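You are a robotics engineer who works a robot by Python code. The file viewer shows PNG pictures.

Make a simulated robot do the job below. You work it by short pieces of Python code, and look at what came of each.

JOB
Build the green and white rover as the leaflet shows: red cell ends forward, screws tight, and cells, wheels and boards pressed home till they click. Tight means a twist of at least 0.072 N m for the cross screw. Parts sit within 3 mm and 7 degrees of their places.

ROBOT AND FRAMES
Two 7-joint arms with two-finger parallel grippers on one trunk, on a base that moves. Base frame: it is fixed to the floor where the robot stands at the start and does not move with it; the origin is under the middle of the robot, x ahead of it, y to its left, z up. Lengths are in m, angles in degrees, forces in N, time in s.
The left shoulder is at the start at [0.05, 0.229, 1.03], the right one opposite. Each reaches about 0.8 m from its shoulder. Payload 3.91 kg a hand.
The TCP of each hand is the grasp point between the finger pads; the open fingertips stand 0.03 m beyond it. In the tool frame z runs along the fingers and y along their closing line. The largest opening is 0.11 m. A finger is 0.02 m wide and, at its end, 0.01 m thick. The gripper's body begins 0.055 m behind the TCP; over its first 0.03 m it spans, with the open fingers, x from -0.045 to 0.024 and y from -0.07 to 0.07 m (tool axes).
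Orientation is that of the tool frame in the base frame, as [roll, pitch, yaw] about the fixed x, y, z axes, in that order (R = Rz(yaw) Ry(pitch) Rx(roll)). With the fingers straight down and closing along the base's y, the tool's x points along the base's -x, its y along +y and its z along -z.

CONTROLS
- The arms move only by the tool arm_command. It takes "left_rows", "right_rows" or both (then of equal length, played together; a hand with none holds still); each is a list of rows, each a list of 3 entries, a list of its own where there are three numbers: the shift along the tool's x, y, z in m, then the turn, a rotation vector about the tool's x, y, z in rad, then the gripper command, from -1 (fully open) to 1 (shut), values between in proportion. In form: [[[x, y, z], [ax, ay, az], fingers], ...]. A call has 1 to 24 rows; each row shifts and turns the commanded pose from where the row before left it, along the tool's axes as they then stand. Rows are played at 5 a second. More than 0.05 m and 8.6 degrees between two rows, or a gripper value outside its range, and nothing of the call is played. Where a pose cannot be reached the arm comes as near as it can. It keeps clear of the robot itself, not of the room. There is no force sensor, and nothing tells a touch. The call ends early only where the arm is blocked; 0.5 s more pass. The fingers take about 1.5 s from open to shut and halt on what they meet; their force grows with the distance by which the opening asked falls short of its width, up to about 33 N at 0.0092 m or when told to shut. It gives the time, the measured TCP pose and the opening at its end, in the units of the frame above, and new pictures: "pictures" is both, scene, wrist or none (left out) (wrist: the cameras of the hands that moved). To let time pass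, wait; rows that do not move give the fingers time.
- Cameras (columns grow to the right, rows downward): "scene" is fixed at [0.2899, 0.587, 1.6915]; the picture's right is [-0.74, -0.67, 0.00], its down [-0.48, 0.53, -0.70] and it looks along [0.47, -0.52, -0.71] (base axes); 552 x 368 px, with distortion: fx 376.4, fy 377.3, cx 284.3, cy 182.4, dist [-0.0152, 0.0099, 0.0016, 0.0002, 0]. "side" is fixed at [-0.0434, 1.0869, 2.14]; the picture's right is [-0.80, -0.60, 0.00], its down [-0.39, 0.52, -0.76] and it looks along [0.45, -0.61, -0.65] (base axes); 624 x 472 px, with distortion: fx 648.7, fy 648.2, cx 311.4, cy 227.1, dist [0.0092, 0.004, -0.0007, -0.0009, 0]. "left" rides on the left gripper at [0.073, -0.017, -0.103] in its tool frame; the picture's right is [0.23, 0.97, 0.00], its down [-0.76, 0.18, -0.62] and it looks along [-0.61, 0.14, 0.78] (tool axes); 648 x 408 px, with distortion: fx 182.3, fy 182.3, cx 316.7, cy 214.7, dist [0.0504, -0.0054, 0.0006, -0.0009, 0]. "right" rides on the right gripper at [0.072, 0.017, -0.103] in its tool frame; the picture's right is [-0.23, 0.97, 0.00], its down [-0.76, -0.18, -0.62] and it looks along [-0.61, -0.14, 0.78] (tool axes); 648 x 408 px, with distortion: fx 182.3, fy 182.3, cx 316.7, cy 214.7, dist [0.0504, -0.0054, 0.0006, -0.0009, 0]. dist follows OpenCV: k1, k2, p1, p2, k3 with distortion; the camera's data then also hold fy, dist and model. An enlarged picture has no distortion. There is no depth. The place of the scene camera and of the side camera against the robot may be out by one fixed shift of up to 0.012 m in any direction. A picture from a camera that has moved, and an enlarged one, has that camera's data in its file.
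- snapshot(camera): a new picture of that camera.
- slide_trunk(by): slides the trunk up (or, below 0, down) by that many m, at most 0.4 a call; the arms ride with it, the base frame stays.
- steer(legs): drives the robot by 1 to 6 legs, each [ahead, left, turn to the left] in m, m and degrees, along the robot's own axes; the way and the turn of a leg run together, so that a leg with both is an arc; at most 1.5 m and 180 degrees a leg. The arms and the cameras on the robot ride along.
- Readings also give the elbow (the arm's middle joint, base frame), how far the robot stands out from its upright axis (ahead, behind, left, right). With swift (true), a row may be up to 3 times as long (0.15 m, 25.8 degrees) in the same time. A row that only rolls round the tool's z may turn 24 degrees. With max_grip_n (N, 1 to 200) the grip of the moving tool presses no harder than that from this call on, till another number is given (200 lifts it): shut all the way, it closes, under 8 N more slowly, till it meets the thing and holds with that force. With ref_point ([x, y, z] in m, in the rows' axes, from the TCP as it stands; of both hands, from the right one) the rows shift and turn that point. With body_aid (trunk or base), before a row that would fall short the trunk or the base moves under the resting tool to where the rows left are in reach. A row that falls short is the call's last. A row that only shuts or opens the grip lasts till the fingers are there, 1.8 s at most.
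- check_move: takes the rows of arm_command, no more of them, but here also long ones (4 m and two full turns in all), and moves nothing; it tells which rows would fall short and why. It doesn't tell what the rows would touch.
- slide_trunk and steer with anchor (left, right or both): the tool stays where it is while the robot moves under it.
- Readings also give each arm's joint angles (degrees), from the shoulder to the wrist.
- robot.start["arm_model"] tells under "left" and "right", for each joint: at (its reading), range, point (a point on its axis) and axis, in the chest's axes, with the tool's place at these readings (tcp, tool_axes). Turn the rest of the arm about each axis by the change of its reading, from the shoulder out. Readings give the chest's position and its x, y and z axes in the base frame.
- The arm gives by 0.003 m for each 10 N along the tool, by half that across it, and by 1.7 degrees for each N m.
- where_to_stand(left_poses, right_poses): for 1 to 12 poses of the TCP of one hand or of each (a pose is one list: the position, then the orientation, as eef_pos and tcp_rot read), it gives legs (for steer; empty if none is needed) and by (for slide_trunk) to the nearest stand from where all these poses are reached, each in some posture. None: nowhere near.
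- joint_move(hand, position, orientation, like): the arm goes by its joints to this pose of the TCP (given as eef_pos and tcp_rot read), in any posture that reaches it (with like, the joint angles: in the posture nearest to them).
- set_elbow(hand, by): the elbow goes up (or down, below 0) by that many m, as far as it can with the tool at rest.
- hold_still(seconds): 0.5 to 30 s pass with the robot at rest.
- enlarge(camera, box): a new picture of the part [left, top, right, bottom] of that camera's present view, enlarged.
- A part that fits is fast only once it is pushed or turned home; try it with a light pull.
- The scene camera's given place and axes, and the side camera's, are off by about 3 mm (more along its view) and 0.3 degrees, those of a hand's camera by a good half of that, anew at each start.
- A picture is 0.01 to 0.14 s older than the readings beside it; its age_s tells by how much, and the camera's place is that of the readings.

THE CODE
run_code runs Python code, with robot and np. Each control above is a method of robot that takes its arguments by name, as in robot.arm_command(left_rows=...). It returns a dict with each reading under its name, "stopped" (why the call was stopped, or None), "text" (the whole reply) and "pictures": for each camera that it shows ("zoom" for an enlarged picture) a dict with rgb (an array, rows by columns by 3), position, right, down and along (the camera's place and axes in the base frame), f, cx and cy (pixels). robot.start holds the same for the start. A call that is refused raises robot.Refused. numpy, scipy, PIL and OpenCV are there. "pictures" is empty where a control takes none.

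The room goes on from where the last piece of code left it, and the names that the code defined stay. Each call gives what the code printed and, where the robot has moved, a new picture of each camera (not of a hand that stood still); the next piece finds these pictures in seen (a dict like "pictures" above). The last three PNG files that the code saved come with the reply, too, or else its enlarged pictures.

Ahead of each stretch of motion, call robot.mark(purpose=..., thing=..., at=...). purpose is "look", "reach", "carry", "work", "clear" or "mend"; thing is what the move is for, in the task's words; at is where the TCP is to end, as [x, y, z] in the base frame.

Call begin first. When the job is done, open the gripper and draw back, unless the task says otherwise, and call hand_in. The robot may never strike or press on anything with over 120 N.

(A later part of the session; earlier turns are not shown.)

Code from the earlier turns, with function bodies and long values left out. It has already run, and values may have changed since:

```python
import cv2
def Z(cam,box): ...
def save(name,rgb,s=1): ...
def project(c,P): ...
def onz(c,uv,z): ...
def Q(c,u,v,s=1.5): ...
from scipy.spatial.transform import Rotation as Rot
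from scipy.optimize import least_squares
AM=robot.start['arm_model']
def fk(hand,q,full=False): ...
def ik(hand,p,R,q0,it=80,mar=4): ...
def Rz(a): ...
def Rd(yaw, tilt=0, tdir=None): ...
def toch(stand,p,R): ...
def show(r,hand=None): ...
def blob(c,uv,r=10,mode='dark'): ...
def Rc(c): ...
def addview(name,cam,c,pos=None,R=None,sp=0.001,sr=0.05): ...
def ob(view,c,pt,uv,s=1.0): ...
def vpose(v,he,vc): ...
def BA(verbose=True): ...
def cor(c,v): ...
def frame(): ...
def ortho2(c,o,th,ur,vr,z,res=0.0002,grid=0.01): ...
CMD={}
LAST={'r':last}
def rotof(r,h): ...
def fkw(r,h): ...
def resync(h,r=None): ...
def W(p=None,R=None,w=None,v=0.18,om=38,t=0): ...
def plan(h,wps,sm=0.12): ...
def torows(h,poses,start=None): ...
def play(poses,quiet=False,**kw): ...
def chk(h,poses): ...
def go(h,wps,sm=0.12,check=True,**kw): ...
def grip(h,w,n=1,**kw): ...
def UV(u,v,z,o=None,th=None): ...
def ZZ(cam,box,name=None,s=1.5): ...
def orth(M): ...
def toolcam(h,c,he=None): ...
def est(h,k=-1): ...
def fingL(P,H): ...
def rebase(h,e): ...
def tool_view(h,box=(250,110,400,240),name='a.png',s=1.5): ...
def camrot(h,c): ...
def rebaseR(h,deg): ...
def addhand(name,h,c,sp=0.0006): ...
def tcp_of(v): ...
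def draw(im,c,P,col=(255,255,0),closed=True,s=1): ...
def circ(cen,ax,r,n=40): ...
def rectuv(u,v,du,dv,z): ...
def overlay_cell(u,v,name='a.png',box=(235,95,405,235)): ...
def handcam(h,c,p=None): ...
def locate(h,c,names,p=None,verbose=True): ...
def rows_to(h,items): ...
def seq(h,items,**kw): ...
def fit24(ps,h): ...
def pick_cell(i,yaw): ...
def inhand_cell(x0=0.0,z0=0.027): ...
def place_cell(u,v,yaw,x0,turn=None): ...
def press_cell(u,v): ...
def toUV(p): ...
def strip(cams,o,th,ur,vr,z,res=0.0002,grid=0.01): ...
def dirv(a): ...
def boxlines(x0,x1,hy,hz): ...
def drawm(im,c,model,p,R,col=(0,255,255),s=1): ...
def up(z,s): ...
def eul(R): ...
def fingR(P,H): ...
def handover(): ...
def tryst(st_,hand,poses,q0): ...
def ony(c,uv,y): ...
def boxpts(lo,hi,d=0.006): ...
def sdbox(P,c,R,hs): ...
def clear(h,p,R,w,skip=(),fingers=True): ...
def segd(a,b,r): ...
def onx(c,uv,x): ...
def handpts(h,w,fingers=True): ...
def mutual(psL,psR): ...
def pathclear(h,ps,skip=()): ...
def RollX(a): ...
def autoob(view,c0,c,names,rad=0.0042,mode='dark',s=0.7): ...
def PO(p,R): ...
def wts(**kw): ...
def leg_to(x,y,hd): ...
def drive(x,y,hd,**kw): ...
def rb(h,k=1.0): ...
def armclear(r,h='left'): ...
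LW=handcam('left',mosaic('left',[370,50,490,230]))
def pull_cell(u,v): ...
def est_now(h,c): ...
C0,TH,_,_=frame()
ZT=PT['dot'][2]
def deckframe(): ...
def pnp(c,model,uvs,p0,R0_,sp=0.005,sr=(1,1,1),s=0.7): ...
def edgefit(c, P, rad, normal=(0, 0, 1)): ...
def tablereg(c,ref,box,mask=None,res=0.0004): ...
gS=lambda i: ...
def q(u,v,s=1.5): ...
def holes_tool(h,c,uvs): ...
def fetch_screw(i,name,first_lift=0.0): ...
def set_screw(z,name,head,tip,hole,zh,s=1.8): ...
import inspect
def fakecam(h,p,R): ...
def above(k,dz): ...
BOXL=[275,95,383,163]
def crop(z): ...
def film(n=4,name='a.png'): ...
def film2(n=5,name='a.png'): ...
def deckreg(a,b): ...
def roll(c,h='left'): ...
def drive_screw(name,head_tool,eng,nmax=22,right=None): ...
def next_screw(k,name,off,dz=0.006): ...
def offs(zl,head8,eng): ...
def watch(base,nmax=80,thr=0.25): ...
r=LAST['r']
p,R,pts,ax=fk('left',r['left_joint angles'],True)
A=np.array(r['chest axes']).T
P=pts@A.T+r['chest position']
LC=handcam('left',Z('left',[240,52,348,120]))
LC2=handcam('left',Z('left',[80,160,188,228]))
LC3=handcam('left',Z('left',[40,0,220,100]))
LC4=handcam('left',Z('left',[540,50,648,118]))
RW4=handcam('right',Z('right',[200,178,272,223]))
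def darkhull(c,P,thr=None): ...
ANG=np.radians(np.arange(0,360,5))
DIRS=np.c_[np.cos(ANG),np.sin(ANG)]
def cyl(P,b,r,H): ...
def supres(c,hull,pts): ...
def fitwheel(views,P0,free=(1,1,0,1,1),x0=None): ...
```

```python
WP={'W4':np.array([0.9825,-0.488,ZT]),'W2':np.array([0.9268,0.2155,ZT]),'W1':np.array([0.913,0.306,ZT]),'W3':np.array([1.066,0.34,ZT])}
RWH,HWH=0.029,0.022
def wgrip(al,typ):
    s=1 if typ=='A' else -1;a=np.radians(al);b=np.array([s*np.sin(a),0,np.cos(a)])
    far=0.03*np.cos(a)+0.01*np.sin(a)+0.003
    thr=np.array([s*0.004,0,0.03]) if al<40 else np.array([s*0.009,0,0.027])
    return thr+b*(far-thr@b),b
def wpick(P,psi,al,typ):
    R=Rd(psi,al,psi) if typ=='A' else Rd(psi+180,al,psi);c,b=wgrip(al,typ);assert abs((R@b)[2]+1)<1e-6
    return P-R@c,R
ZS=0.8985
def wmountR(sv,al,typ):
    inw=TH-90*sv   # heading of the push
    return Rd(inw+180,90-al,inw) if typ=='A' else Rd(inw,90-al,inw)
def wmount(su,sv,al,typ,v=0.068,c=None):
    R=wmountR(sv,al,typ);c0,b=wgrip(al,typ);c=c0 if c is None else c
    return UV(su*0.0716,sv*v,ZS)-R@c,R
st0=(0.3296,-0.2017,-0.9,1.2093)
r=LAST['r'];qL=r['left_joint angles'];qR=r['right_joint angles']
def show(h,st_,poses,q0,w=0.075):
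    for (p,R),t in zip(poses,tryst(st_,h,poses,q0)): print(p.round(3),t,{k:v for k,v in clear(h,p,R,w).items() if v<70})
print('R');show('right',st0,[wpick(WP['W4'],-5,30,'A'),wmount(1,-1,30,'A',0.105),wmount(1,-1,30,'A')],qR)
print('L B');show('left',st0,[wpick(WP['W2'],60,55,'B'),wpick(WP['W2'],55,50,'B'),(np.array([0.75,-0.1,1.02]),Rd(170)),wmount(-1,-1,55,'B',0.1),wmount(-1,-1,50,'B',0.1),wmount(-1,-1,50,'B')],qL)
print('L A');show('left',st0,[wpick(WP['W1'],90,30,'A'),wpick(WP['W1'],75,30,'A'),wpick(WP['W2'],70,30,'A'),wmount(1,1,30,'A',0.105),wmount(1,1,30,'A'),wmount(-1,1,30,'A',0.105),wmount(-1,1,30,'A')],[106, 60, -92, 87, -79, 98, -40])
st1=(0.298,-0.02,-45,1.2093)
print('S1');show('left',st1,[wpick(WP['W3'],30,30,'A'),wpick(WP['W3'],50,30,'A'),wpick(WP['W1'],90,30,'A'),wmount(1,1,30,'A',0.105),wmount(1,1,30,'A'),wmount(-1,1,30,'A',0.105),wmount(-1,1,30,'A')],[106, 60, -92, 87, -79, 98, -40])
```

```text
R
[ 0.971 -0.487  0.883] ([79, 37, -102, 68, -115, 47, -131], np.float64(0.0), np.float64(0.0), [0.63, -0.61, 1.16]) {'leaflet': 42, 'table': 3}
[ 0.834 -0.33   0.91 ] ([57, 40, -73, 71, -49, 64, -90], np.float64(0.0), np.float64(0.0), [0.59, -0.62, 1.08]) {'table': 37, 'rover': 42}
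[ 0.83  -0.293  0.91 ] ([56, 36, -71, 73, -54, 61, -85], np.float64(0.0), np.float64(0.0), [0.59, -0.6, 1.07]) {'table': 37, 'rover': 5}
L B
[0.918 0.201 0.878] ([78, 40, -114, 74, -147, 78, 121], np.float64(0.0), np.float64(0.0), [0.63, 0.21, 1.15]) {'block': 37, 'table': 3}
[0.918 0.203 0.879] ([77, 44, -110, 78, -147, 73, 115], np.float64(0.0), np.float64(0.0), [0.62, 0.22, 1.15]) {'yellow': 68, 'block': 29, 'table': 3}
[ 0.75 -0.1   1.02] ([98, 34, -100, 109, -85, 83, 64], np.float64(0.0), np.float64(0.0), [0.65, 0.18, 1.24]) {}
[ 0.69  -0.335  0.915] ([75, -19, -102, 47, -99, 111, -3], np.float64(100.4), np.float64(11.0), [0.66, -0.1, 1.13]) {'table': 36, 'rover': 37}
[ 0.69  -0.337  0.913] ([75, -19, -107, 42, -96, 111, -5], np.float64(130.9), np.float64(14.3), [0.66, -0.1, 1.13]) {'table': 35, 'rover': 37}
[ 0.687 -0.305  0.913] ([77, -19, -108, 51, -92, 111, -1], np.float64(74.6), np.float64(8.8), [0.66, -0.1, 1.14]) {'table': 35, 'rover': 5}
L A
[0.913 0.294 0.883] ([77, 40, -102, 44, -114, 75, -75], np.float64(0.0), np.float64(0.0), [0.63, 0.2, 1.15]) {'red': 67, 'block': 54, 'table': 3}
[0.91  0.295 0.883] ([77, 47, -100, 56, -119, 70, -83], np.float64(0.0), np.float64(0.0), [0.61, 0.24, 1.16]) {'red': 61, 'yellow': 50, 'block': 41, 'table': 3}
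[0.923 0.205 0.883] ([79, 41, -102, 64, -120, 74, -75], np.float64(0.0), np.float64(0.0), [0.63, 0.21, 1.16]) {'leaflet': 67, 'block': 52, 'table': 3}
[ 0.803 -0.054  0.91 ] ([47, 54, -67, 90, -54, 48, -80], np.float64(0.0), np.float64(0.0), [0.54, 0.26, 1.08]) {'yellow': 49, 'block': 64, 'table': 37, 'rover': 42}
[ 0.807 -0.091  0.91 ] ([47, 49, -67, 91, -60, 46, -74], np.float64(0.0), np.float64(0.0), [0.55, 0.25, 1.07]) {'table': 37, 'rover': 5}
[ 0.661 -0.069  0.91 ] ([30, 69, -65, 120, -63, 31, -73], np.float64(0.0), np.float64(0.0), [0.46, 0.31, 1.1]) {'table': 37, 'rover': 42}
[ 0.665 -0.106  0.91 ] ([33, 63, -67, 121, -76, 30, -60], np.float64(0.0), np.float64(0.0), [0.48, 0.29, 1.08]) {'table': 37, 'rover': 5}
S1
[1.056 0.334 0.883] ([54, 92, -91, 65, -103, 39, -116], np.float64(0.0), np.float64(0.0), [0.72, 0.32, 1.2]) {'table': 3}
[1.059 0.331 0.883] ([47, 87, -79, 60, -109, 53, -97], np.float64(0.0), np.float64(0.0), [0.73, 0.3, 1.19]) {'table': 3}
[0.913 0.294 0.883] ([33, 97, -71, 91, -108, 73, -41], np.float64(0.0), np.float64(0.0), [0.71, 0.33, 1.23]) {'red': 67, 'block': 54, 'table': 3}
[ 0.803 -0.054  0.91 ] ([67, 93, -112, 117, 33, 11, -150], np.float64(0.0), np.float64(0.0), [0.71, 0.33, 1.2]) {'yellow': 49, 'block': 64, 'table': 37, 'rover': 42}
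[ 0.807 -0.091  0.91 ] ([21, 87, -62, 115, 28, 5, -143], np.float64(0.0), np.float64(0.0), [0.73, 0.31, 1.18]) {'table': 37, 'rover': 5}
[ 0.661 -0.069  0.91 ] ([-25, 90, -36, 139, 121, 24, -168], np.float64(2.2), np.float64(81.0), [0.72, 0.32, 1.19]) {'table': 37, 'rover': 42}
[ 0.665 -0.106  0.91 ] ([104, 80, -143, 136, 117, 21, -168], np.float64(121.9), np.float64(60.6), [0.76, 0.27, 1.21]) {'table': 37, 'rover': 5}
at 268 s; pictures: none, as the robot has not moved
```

```python
def wmount(su,sv,al,typ,v=0.068,c=None,beta=0):
    R=wmountR(sv,al,typ);R=Rot.from_rotvec(dirv(TH+90)*np.radians(beta)).as_matrix()@R
    c0,b=wgrip(al,typ);c=c0 if c is None else c
    return UV(su*0.0716,sv*v,ZS)-R@c,R
def test1(h,st_,pose,q0):
    q_,e,a=ik(h,*toch(st_,*pose),q0,it=50,mar=5);P=(Rz(st_[2])@fk(h,q_,True)[2].T).T+[st_[0],st_[1],st_[3]]
    cl_=min(min(segd(P[1],P[3],0.06).values()),min(segd(P[3],P[5],0.055).values()))
    return e<0.001 and a<0.3,q_.round().astype(int).tolist(),cl_
for y in(-0.1,-0.06,-0.02):
  for hd in(-45,-60):
    st_=(0.314-0.104*y-0.012,y,hd,1.2093);print(np.round(st_,3))
    for psi in(30,50,70):
        ok,q_,cl_=test1('left',st_,wpick(WP['W3'],psi,55,'B'),[54,92,-91,65,-103,39,70])
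        if ok:print('  pick',psi,q_,cl_)
    for su in(-1,1):
        for be in(0,-15,-30):
            o=[test1('left',st_,wmount(su,-1,55,'B',v,beta=be),[90,10,-100,60,-90,100,0]) for v in(0.095,0.066)]
            if o[0][0] and o[1][0]: print('  mount',su,be,o[0][1:],o[1][1])
```

```text
[  0.312  -0.1   -45.      1.209]
  pick 50 [35, 90, -85, 67, -145, 48, 122] 19
  pick 70 [47, 80, -89, 52, -133, 63, 117] 29
  mount -1 0 ([87, 10, -113, 70, -72, 100, 19], 167) [88, 15, -114, 79, -73, 98, 23]
  mount -1 -15 ([89, 5, -117, 73, -78, 101, 32], 161) [91, 10, -118, 82, -78, 99, 36]
  mount -1 -30 ([90, -1, -122, 74, -82, 104, 43], 144) [92, 3, -123, 82, -82, 102, 47]
  mount 1 0 ([84, 13, -112, 46, -82, 104, -7], 167) [86, 20, -113, 58, -81, 102, -2]
  mount 1 -15 ([86, 13, -115, 56, -89, 103, 8], 161) [88, 19, -117, 66, -88, 101, 13]
  mount 1 -30 ([87, 10, -119, 61, -96, 103, 22], 144) [89, 15, -121, 71, -95, 103, 26]
[  0.312  -0.1   -60.      1.209]
  pick 50 [28, 99, -110, 67, -142, 31, 149] 66
  pick 70 [18, 93, -93, 54, -110, 44, 128] 83
  mount -1 0 ([87, 34, -111, 89, -74, 97, 30], 167) [87, 38, -111, 96, -76, 97, 33]
  mount -1 -15 ([90, 28, -117, 91, -78, 99, 43], 161) [90, 32, -117, 99, -80, 98, 46]
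  mount -1 -30 ([92, 20, -123, 91, -81, 102, 54], 144) [92, 24, -124, 98, -82, 101, 58]
  mount 1 0 ([87, 41, -112, 71, -81, 102, 6], 167) [87, 47, -111, 79, -82, 101, 8]
  mount 1 -15 ([89, 39, -116, 78, -89, 102, 20], 161) [89, 44, -115, 85, -90, 102, 22]
  mount 1 -30 ([90, 35, -121, 81, -95, 103, 33], 144) [90, 40, -121, 89, -96, 103, 36]
[  0.308  -0.06  -45.      1.209]
  pick 50 [39, 88, -84, 71, -146, 54, 121] 14
  pick 70 [51, 78, -90, 55, -134, 68, 119] 22
  mount -1 0 ([85, 2, -112, 55, -73, 103, 13], 167) [87, 8, -113, 66, -72, 101, 18]
  mount -1 -15 ([87, -2, -116, 59, -79, 104, 25], 161) [89, 3, -117, 70, -78, 102, 30]
  mount -1 -30 ([86, -7, -120, 59, -85, 107, 35], 144) [89, -2, -121, 70, -83, 105, 41]
  mount 1 0 ([78, -5, -103, 11, -94, 108, -23], 167) [83, 10, -111, 40, -83, 105, -9]
  mount 1 -15 ([82, 2, -111, 36, -94, 105, -1], 161) [85, 10, -114, 51, -90, 103, 6]
  mount 1 -30 ([83, 2, -116, 43, -100, 105, 13], 144) [86, 8, -119, 57, -96, 104, 20]
[  0.308  -0.06  -60.      1.209]
  pick 50 [27, 100, -103, 72, -141, 38, 144] 59
  pick 70 [23, 93, -90, 59, -116, 52, 129] 79
  mount -1 0 ([87, 27, -112, 78, -72, 99, 25], 167) [87, 32, -112, 86, -73, 98, 29]
  mount -1 -15 ([90, 22, -117, 80, -77, 100, 37], 161) [90, 26, -117, 88, -78, 99, 41]
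  mount -1 -30 ([91, 15, -122, 80, -80, 103, 48], 144) [92, 19, -123, 88, -81, 102, 53]
  mount 1 0 ([86, 33, -111, 58, -80, 103, 1], 167) [87, 39, -112, 68, -81, 102, 4]
  mount 1 -15 ([87, 31, -115, 66, -88, 102, 15], 161) [88, 37, -115, 75, -88, 102, 18]
  mount 1 -30 ([88, 28, -120, 70, -94, 104, 28], 144) [89, 33, -120, 78, -95, 103, 32]
[  0.304  -0.02  -45.      1.209]
  pick 50 [44, 85, -85, 73, -147, 60, 120] -3
  pick 70 [55, 75, -92, 56, -135, 73, 120] 21
  mount -1 0 ([81, -9, -108, 32, -80, 108, 3], 167) [84, -1, -111, 50, -74, 104, 11]
  mount -1 -15 ([82, -11, -112, 38, -86, 108, 15], 161) [85, -4, -115, 54, -80, 105, 23]
  mount -1 -30 ([81, -15, -117, 39, -92, 110, 24], 144) [85, -9, -119, 54, -87, 108, 33]
[  0.304  -0.02  -60.      1.209]
  pick 50 [28, 99, -96, 75, -140, 45, 141] 55
  pick 70 [28, 92, -88, 62, -120, 59, 130] 67
  mount -1 0 ([86, 19, -112, 64, -71, 101, 19], 167) [87, 25, -112, 74, -72, 99, 23]
  mount -1 -15 ([88, 15, -116, 67, -77, 102, 31], 161) [89, 20, -117, 77, -77, 101, 36]
  mount -1 -30 ([88, 9, -121, 67, -81, 106, 41], 144) [90, 13, -122, 76, -80, 104, 46]
  mount 1 0 ([83, 22, -109, 40, -81, 106, -7], 167) [85, 30, -111, 54, -80, 103, -1]
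  mount 1 -15 ([85, 22, -113, 50, -88, 104, 8], 161) [87, 29, -115, 62, -88, 103, 13]
  mount 1 -30 ([85, 20, -118, 55, -95, 105, 21], 144) [88, 26, -119, 66, -94, 104, 26]
at 268 s; pictures: none, as the robot has not moved
```

```python
TIP2=np.array([-0.0033,-0.0004,0.176]);RH=np.array([0.7656,0.3254,0.9188])
hovD=RH+[0,0,0.012]-Rd(180)@TIP2+[0.001,0,0.002]
psL=plan('left',[W([0.835,0.27,1.135],v=0.2),W([0.81,0.322,1.128],v=0.14),W(hovD,v=0.08)],sm=0.1)
g4,R4=wpick(WP['W4'],-5,30,'A')
psR=plan('right',[W(g4+[-0.02,0,0.06],R4,0.085,v=0.14),W(g4+[0,0,0.03],v=0.06)])
print(len(psL),len(psR),chk('left',psL)[:100],chk('right',psR)[:100],pathclear('left',[(p,R,0.042) for p,R,w in psL],skip=('red',)),pathclear('right',psR))
print(min(np.linalg.norm(p[:2]-[0.766,0.241]) for p,R,w in psL))
robot.mark(purpose='carry',thing='screwdriver back to its block',at=hovD.tolist())
r=play({'left':psL,'right':psR})
zl=Z('left',BOXL);save('a.png',zl['rgb'],1.5)
zr=Z('right',[250,100,394,190]);save('b.png',zr['rgb'],1.5)
```

```text
14 14 every row is in reach every row is in reach {'leaflet': 190, 'yellow': 48, 'block': 160, 'table': 230, 'rover': 215} {'leaflet': 44, 'red': 644, 'yellow': 568, 'block': 546, 'table': 33, 'rover': 115}
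0.07024196510158434
l n=14 t=272 cmd [0.7699 0.325  1.1088] err [-0.5  1.5 -0.3] [-1.   1.6  0.8] [-1.5  0.3 -0.5] rot [ 0.1 -0.2 -0.3] w=41.7 [106, 76, -94, 78, -89, 102, 3]
r n=14 t=272 cmd [ 0.971  -0.487   0.9131] err [ 1.9 -0.1  1.1] [ 0.3 -0.5  2.1] [-0.2 -2.   0.1] rot [ 0.07 -0.21  0.15] w=84.7 [87, 38, -110, 71, -110, 46, -129]
at 272 s; pictures: scene, right, left, side, a.png, b.png
```

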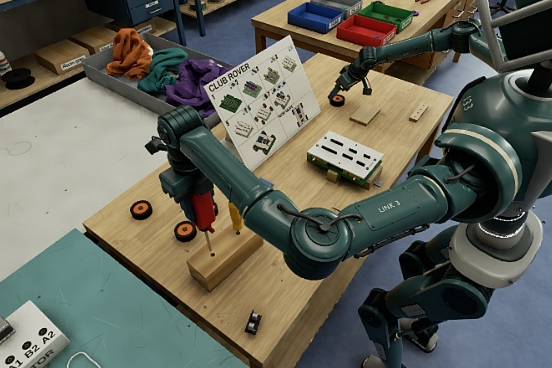

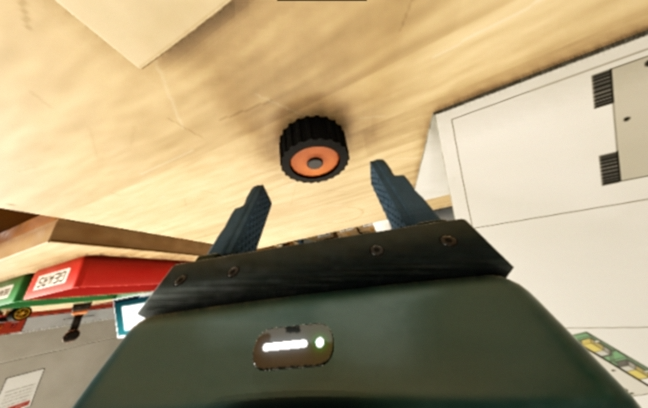

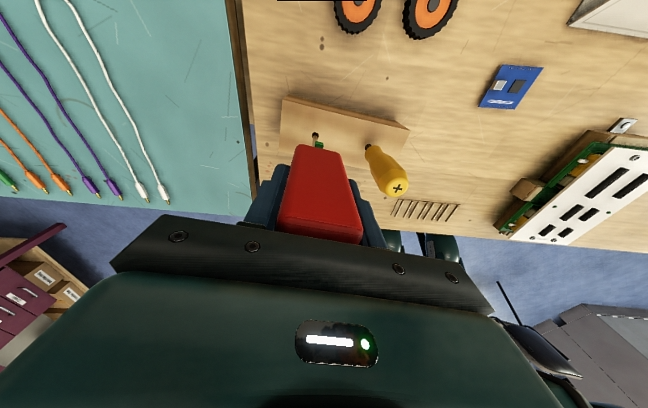

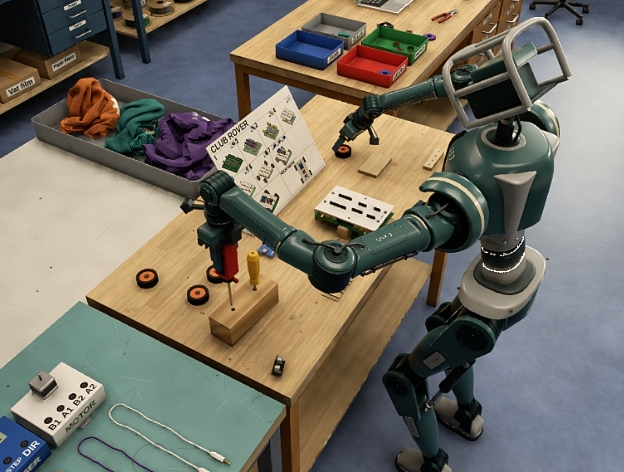

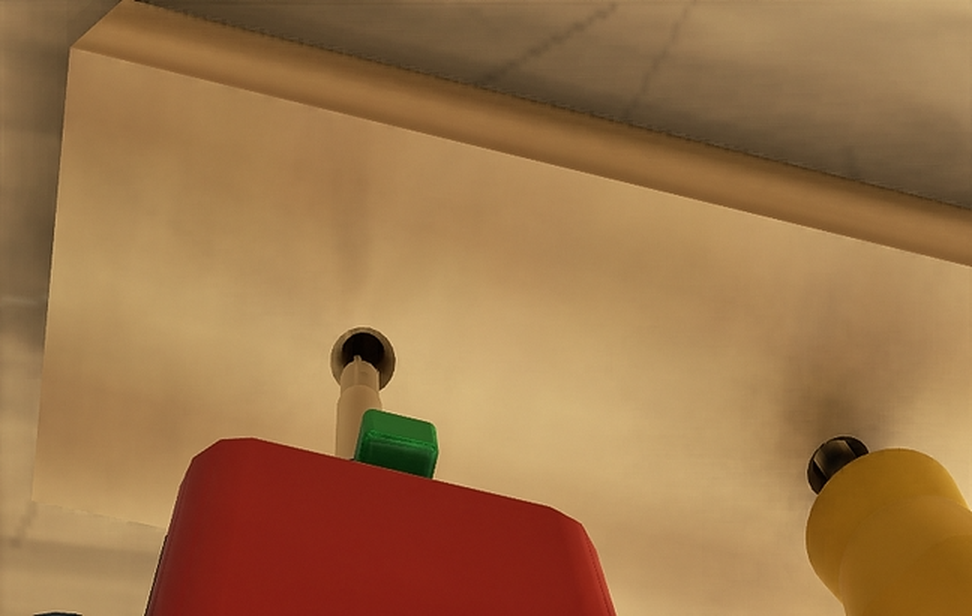

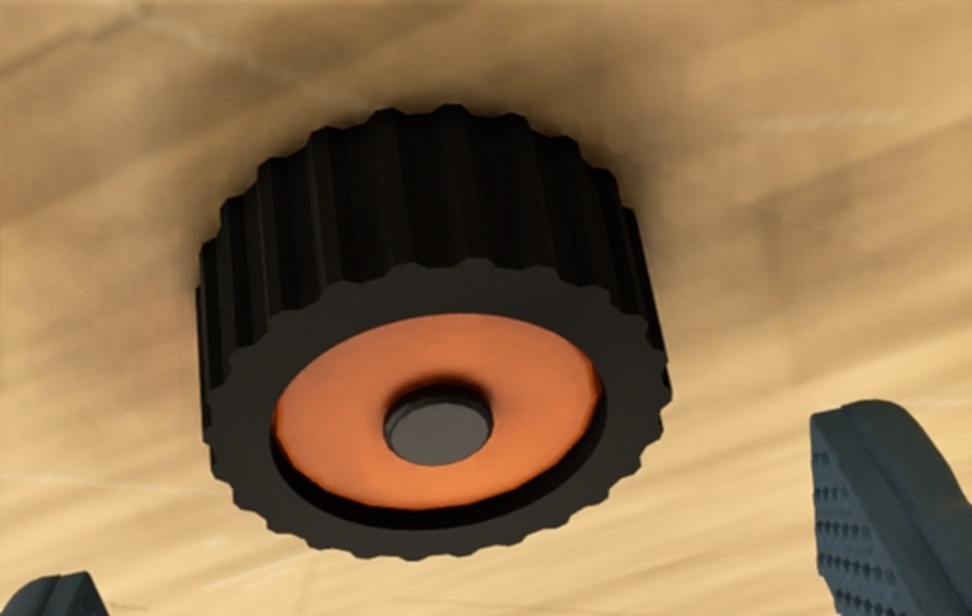

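```python
tc=toolcam('left',zl);pe=est('left')[0];ho=onz(tc,q(363,359,1.5),pe[2]-RH[2]);print(ho*1e3,TIP2*1e3)
def darkhull(c,P,thr=100):
    g=cv2.GaussianBlur(c['rgb'].astype(np.float32),(0,0),0.7);m=(((g.max(2)<thr)&(g[...,0]<g[...,2]+25)&(g[...,2]<g[...,0]+6))|(g.max(2)<55)&(g[...,2]<g[...,0]+6)).astype(np.uint8)
    m=cv2.morphologyEx(m,cv2.MORPH_OPEN,np.ones((3,3),np.uint8));m=cv2.morphologyEx(m,cv2.MORPH_CLOSE,np.ones((5,5),np.uint8))
    cs_,_=cv2.findContours(m,cv2.RETR_EXTERNAL,cv2.CHAIN_APPROX_NONE);uv=tuple(project(c,P)[0].astype(float))
    k=max([k for k in cs_ if len(k)>150],key=lambda k:cv2.pointPolygonTest(cv2.convexHull(k),uv,True));return cv2.convexHull(k)[:,0].astype(float)
cw=handcam('right',zr);print(fitwheel([cw],WP['W4']),fitwheel([cw,RW4],WP['W4'],(1,1,1,1,1)),fitwheel([RW4,LC4],WP['W4'],(1,1,1,1,1)))
x,_=fitwheel([cw],WP['W4']);print(fitwheel([cw],WP['W4'],(1,1,1,0,0),np.r_[x[:3],0.029,0.022]))
```

```text
[ -6.0774   0.9194 189.9916] [ -3.3  -0.4 176. ]
(array([ 0.9839, -0.4876,  0.8491,  0.0287,  0.022 ]), np.float64(0.5413504149931337)) (array([ 0.9857, -0.4882,  0.8476,  0.0291,  0.0218]), np.float64(1.4013249412749833)) (array([ 0.9836, -0.4883,  0.8487,  0.0288,  0.0215]), np.float64(0.7150153863427227))
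(array([ 0.985 , -0.4878,  0.8482,  0.029 ,  0.022 ]), np.float64(0.557458742918088))
at 272 s; pictures: none, as the robot has not moved
```

```python
p=CMD['left'][0]+[-0.003,-0.0013,0]
WP['W4']=np.array([0.9843,-0.4877,ZT]);eR=est('right')[0]-CMD['right'][0];g4,R4=wpick(WP['W4'],-5,30,'A');g4c=g4-eR
psL=plan('left',[W(p+[0,0,-0.008],v=0.02),W(p+[0,0,-0.025],v=0.03),W([p[0],p[1],1.04],v=0.05),W([p[0],p[1],1.0305],v=0.02)],sm=0.08)
psR=plan('right',[W(g4c+[0,0,0.008],w=0.075,v=0.025),W(g4c,w=0.068,v=0.015)],sm=0.08)
robot.mark(purpose='carry',thing='screwdriver into its block',at=psL[-1][0].tolist())
r=play({'left':psL,'right':psR})
zl=Z('left',[250,90,412,192]);save('a.png',zl['rgb'],1.2)
zr=Z('right',[240,110,402,212]);save('b.png',zr['rgb'],1.2)
```

```text
l n=14 t=275 cmd [0.7669 0.3237 1.0305] err [ 0.   1.  -0.1] [-0.5  0.8  1.2] [0.1 0.2 0.3] rot [ 0.1 -0.  -0.2] w=41.7 [97, 78, -97, 82, -89, 91, 4]
r n=14 t=275 cmd [ 0.9721 -0.4858  0.882 ] err [ 0.8 -0.2  1.1] [0.7 0.3 2.2] [-0.  -1.9  0.8] rot [-0.02 -0.2   0.3 ] w=68.3 [83, 36, -110, 68, -111, 43, -129]
at 275 s; pictures: scene, right, left, side, a.png, b.png
```

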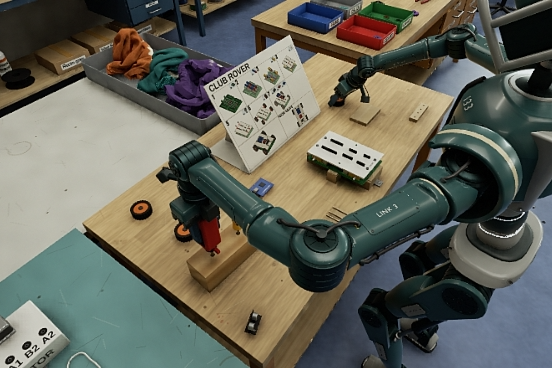

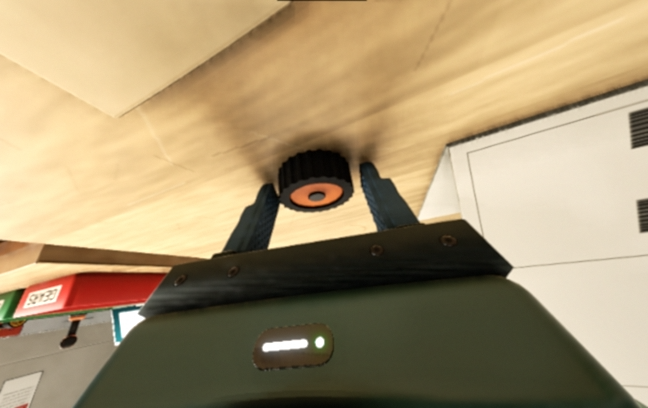

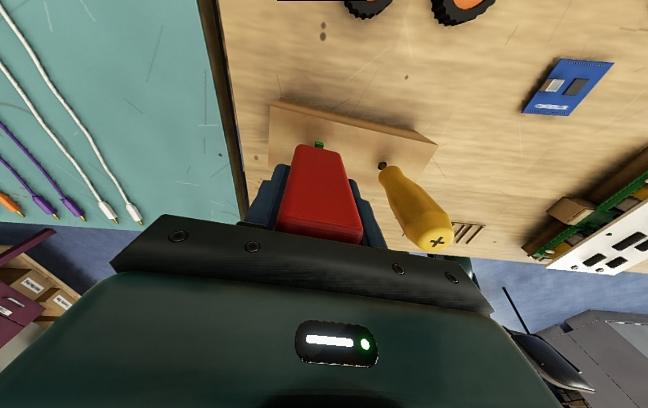

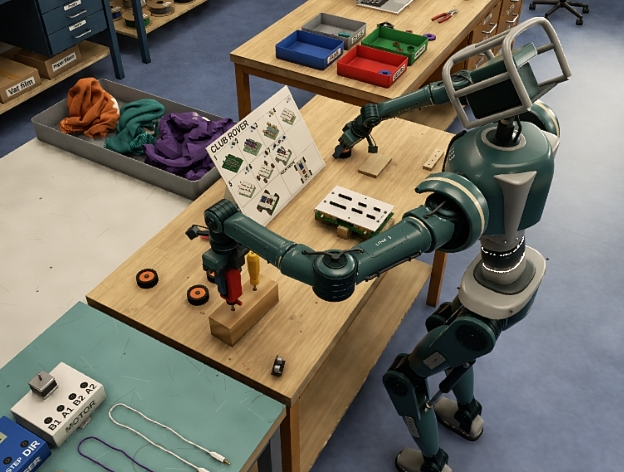

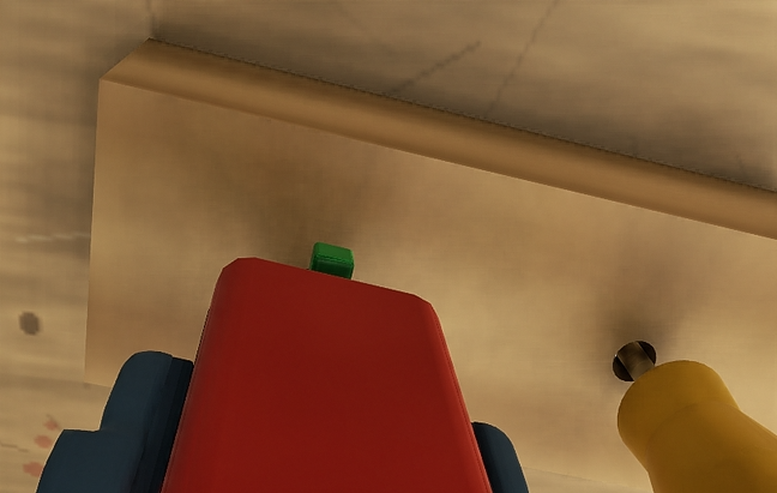

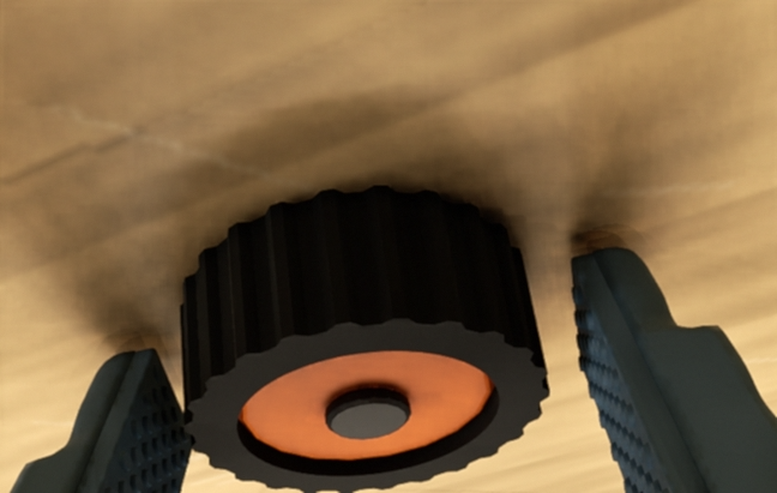

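```python
pL=CMD['left'][0]
robot.mark(purpose='clear',thing='screwdriver; grip the first wheel',at=(pL+[0,0,0.09]).tolist())
psL=rows_to('left',[0.064,[W(pL+[0,0,0.088],v=0.1)]]);psR=rows_to('right',[0.0])
r=play({'left':psL,'right':psR})
BOXW=[250,130,380,212]
zr=Z('right',BOXW);save('b.png',zr['rgb'],1.5)
cw=handcam('right',zr);x,sd=fitwheel([cw],WP['W4']);print(x,sd)
pe,Re=est('right');print('in tool',Re.T@(x[:3]-pe)*1e3,wgrip(30,'A')[0]*1e3)
zl=Z('left',[200,60,440,211]);save('a.png',zl['rgb'],1.2)
```

```text
l n=7 t=277 cmd [0.7669 0.3237 1.1185] err [-1.   1.1 -0.5] [-1.5  1.7 -0.5] [-1.  -0.3 -0.8] rot [ 0.1 -0.1 -0.2] w=63.8 [106, 76, -93, 79, -89, 104, 3]
r n=7 t=277 cmd [ 0.9721 -0.4858  0.882 ] err [ 0.8 -0.4  1.2] [0.7 0.4 1.6] [-0.1 -2.   0.8] rot [-0.02 -0.2   0.2 ] w=56.9 [83, 36, -111, 67, -111, 43, -129]
[ 0.9896 -0.4864  0.8491  0.0342  0.022 ] 3.009504214965842
in tool [ 2.4149  1.5782 37.9564] [ 7.      0.     35.1962]
at 277 s; pictures: scene, right, left, side, b.png, a.png
```

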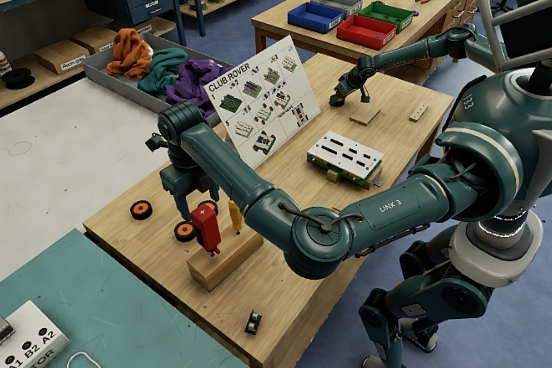

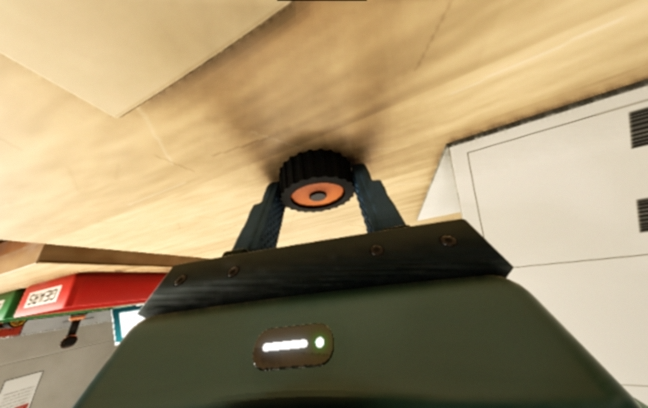

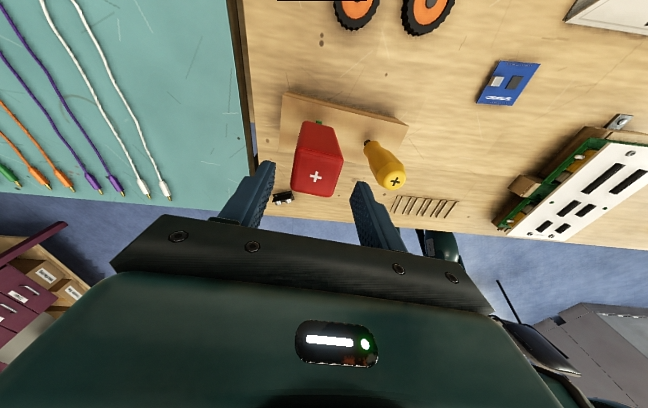

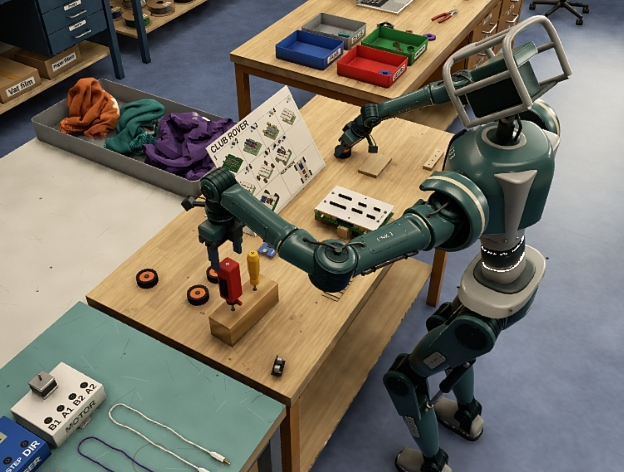

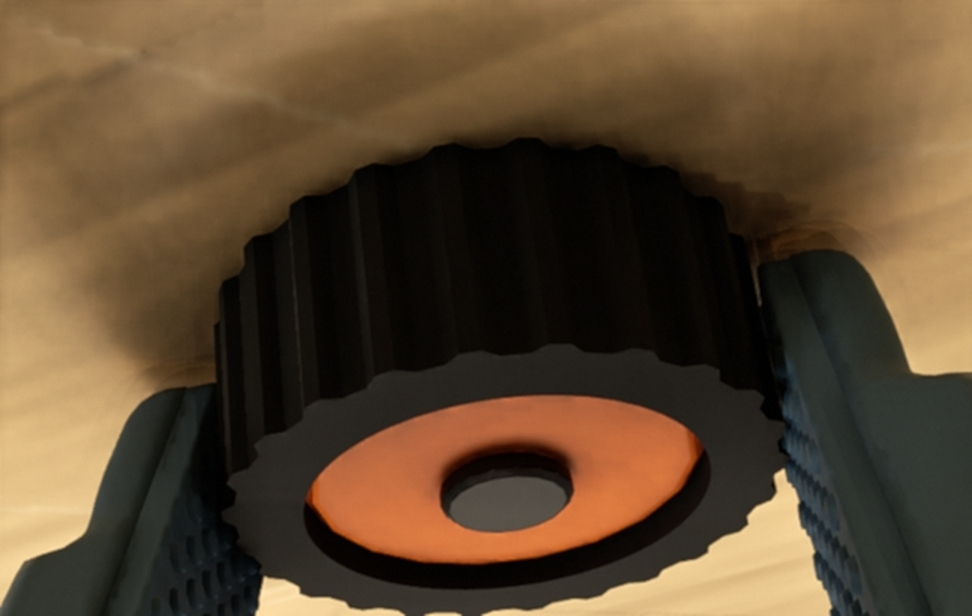

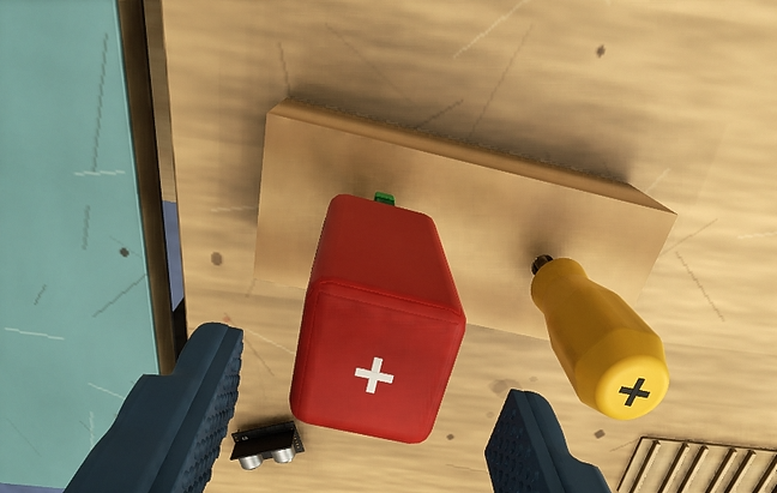

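```python
def orange(c,P):
    g=cv2.GaussianBlur(c['rgb'].astype(np.float32),(0,0),0.8);m=((g[...,0]>1.6*g[...,1])&(g[...,0]>95)).astype(np.uint8)
    m=cv2.morphologyEx(m,cv2.MORPH_OPEN,np.ones((3,3),np.uint8))
    cs_,_=cv2.findContours(m,cv2.RETR_EXTERNAL,cv2.CHAIN_APPROX_NONE);uv=tuple(project(c,P)[0].astype(float))
    k=max([k for k in cs_ if len(k)>100],key=lambda k:cv2.pointPolygonTest(cv2.convexHull(k),uv,True))[:,0].astype(float)
    hh,ww=m.shape;k=k[(k[:,0]>2)&(k[:,0]<ww-3)&(k[:,1]>2)&(k[:,1]<hh-3)];return k[::max(1,len(k)//120)]
def rad_on(c,uv,P,b):
    d=np.array(c['along'])+np.outer((uv[:,0]-c['cx'])/c['f'],c['right'])+np.outer((uv[:,1]-c['cy'])/c['f'],c['down'])
    t=((P-c['position'])@b)/(d@b);return np.linalg.norm(c['position']+d*t[:,None]-P,axis=1)
def ores(c,uv,P,b,m):
    return np.maximum(rad_on(c,uv,P-b*m[1],b)-m[0],rad_on(c,uv,P-b*m[3],b)-m[2])*1e3
bz=np.array([0,0,-1.])
LW1=handcam('left',Z('left',[320,0,470,94]))
data=[]
for c,P in[(RW4,WP['W4']),(LC4,WP['W4']),(LC3,WP['W2'])]:
    x,sd=fitwheel([c],P,(1,1,1,0,0),np.r_[P,0.0288,0.0218]);print(x,sd);data.append((c,orange(c,x[:3]+[0,0,0.02]),x[:3]))
s=least_squares(lambda m:np.concatenate([ores(c,uv,P,bz,m) for c,uv,P in data]),[0.021,0.0218,0.020,0.019],x_scale=1e-3,loss='soft_l1',f_scale=0.2);OM=s.x;print(OM,np.std(s.fun))
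def wheel_in_hand(h,z,c0,b0,tilt=True):
    tc=toolcam(h,z);uv=orange(tc,c0-b0*0.02)
    def f(x):
        b=Rot.from_rotvec([0,x[3],0]).as_matrix()@b0;return np.r_[ores(tc,uv,x[:3],b,OM)/0.15,x[3]/np.radians(0.3 if not tilt else 2)]
    s=least_squares(f,np.r_[c0,0],x_scale=[1e-3]*3+[0.01],loss='soft_l1');print('in hand',(s.x[:3]*1e3).round(2),'tilt',np.degrees(s.x[3]).round(2),'sd',(np.std(s.fun[:-1])*0.15).round(2))
    return s.x[:3],Rot.from_rotvec([0,s.x[3],0]).as_matrix()@b0
cA,bA=wgrip(30,'A');wheel_in_hand('right',zr,cA,bA,False);wheel_in_hand('right',zr,cA,bA)
```

```text
[ 0.9847 -0.4884  0.848   0.0288  0.0218] 0.33176990027181524
[ 0.9835 -0.4866  0.8503  0.0288  0.0218] 0.3532084379052634
[0.9266 0.2156 0.8485 0.0288 0.0218] 0.5807805850265764
[0.0181 0.0223 0.0195 0.0194] 5.120490388284097
in hand [14.15  1.48 25.41] tilt -0.13 sd 0.31
in hand [14.1   1.47 25.49] tilt -0.15 sd 0.31
at 277 s; pictures: 705_zoom.png
```

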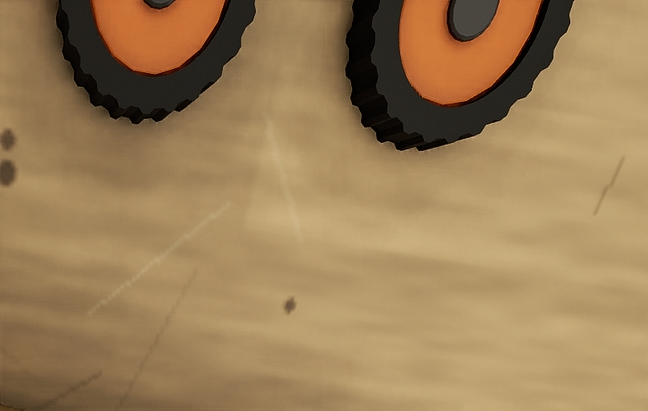

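```python
def orange(c,P):
    g=cv2.GaussianBlur(c['rgb'].astype(np.float32),(0,0),0.8);m=((g[...,0]>1.5*g[...,1])&(g[...,0]>1.9*g[...,2])&(g[...,0]>105)).astype(np.uint8)
    m&=((g[...,0]-g[...,1])>62).astype(np.uint8)
    m=cv2.morphologyEx(m,cv2.MORPH_OPEN,np.ones((3,3),np.uint8))
    cs_,_=cv2.findContours(m,cv2.RETR_EXTERNAL,cv2.CHAIN_APPROX_NONE);uv=tuple(project(c,P)[0].astype(float))
    k=max([k for k in cs_ if len(k)>100],key=lambda k:cv2.pointPolygonTest(cv2.convexHull(k),uv,True));hu=cv2.convexHull(k);k=k[:,0].astype(float)
    k=k[[cv2.pointPolygonTest(hu,tuple(x),True)<2 for x in k]]
    hh,ww=m.shape;k=k[(k[:,0]>2)&(k[:,0]<ww-3)&(k[:,1]>2)&(k[:,1]<hh-3)];k=k[::max(1,len(k)//120)]
    d=k-k.mean(0);return k+0.5*d/np.linalg.norm(d,axis=1)[:,None]
data=[]
for c,P in[(RW4,WP['W4']),(LC4,WP['W4']),(LC3,WP['W2'])]:
    x,sd=fitwheel([c],P,(1,1,1,0,0),np.r_[P,0.0288,0.0218]);data.append((c,orange(c,x[:3]+[0,0,0.02]),x[:3]))
for dd in [data[:1],data[1:2],data[2:],data]:
    s=least_squares(lambda m:np.r_[np.concatenate([ores(c,uv,P,bz,m) for c,uv,P in dd]),(m[1]-0.0218)*1e4],[0.0205,0.0218,0.0205,0.019],x_scale=1e-3,loss='soft_l1',f_scale=0.2);OM=s.x;print(OM*1e3,np.std(s.fun))
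wheel_in_hand('right',zr,cA,bA,False);c4,b4=wheel_in_hand('right',zr,cA,bA)
tc=toolcam('right',zr);im=up(zr,1.5)
for rr_,hh in[(0.0288,0),(0.0288,0.0218),(OM[0],OM[1]),(OM[2],OM[3])]:
    cv2.polylines(im,[np.round((project(tc,circ(c4-b4*hh,b4,rr_))*1.5+0.25)*16).astype(np.int32)],True,(0,255,0),1,cv2.LINE_AA,4)
save('a.png',im,1.3)
```

```text
[20.6298 21.9077 20.1668 19.0653] 0.18477892525582593
[20.3301 21.8663 19.9963 18.8009] 0.21916720666930317
[20.8128 21.7992 19.9529 18.9525] 0.10977101407068725
[20.8688 22.105  19.9116 19.1302] 0.2622067388584899
in hand [ 7.48  0.05 34.5 ] tilt 0.29 sd 0.12
in hand [ 7.5   0.05 34.48] tilt 0.3 sd 0.12
at 277 s; pictures: a.png
```

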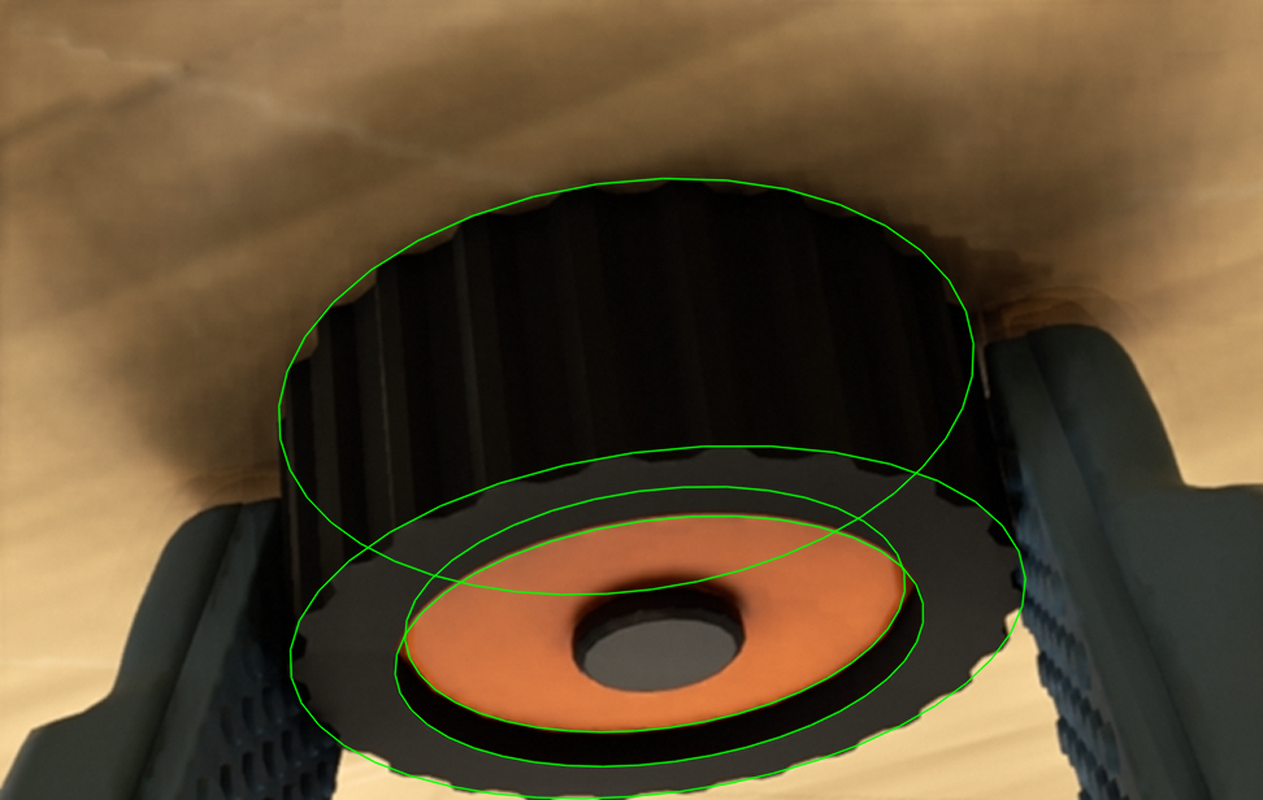

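```python
hv,Rm=wmount(1,-1,30,'A',0.0747+0.03,c4);pR=CMD['right'][0]
psR=plan('right',[W(pR+[-0.005,0,0.04],v=0.09),W(hv+[0.03,-0.03,0.04],Rot.from_matrix(Rm).as_matrix(),om=40),W(hv,v=0.08)],sm=0.12)
g2,R2_=wpick(WP['W2'],78,30,'A')
psL=plan('left',[W([0.86,0.27,1.115],Rd(150),0.075,v=0.15,om=40),W(g2+[-0.002,-0.01,0.1],R2_,0.085,om=40),W(g2+[0,0,0.03],v=0.1)])
print(len(psL),len(psR),chk('left',psL)[:200],chk('right',psR)[:200],pathclear('left',psL),pathclear('right',psR))
q_=LAST['r']['left_joint angles']
for p,R,w in psL[::3]+psL[-1:]:
    o=test1('left',st0,(p,R),q_);q_=o[1];print(o)
```

```text
19 22 every row is in reach every row is in reach {'leaflet': 63, 'red': 7, 'yellow': 39, 'block': 57, 'table': 33, 'rover': 190} {'leaflet': 66, 'red': 603, 'yellow': 527, 'block': 486, 'table': 6, 'rover': 41}
(np.True_, [108, 75, -94, 78, -88, 104, 2], 160)
(np.True_, [108, 61, -99, 66, -85, 99, -19], 152)
(np.True_, [104, 53, -102, 63, -89, 96, -37], 137)
(np.True_, [99, 48, -104, 65, -97, 93, -52], 123)
(np.True_, [94, 44, -105, 67, -107, 89, -65], 102)
(np.True_, [88, 41, -105, 66, -114, 83, -71], 71)
(np.True_, [83, 39, -104, 62, -116, 79, -71], 46)
(np.True_, [83, 39, -104, 62, -116, 79, -71], 46)
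at 277 s; pictures: scene, side
```

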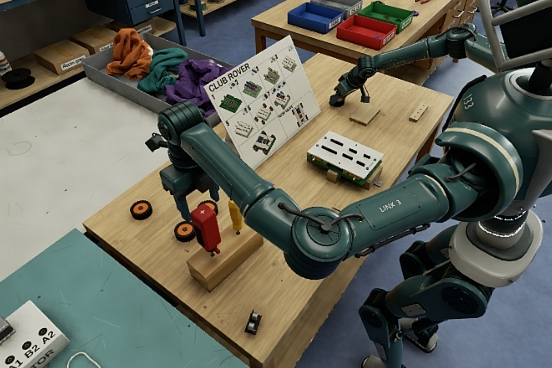

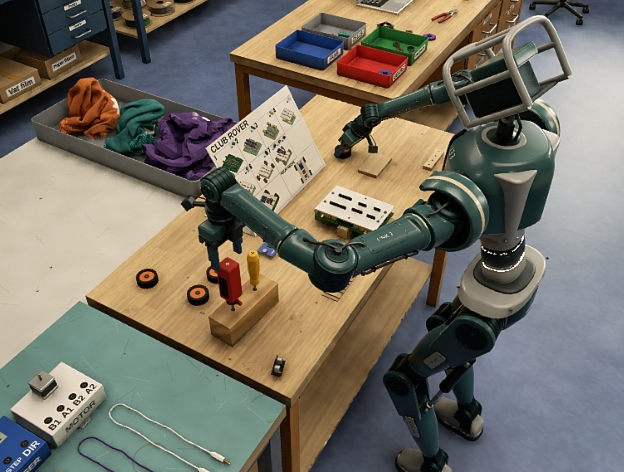

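```python
psL=plan('left',[W([0.85,0.275,1.135],Rd(152),0.075,v=0.15,om=40),W(g2+[-0.002,-0.01,0.1],R2_,0.085,om=40),W(g2+[0,0,0.03],v=0.1)])
print(chk('left',psL)[:100],pathclear('left',psL))
robot.mark(purpose='carry',thing='first wheel to the rear right shaft',at=hv.tolist())
r=play({'left':psL,'right':psR});print(armclear(r))
zr=Z('right',BOXW);save('b.png',zr['rgb'],1.5);c4,b4=wheel_in_hand('right',zr,cA,bA)
zr2=Z('right',[230,40,420,160]);save('c.png',zr2['rgb'],1.8)
zl=Z('left',[250,100,394,190]);save('a.png',zl['rgb'],1.2)
```

```text
every row is in reach {'leaflet': 63, 'red': 10, 'yellow': 43, 'block': 57, 'table': 33, 'rover': 190}
l n=22 t=282 cmd [0.9244 0.2042 0.9131] err [-1.7  0.8 -0.6] [-0.9  0.7 -0.9] [-1.4  1.1 -0.5] rot [-0.15 -0.23 -0.15] w=84.7 [85, 39, -109, 62, -113, 77, -70]
r n=22 t=282 cmd [ 0.8335 -0.3296  0.9092] err [0.6 0.7 1.4] [1.3 0.1 1.3] [-0.  -0.3  0.9] rot [-0.05 -0.46  0.  ] w=56.9 [64, 41, -85, 71, -40, 60, -95]
({'red': 118, 'yellow': 117, 'leaflet': 408, 'table': 273}, {'red': 87, 'yellow': 44, 'leaflet': 111, 'table': 168})
in hand [ 6.68 -0.23 35.81] tilt 0.35 sd 0.12
at 282 s; pictures: scene, right, left, side, b.png, c.png, a.png
```

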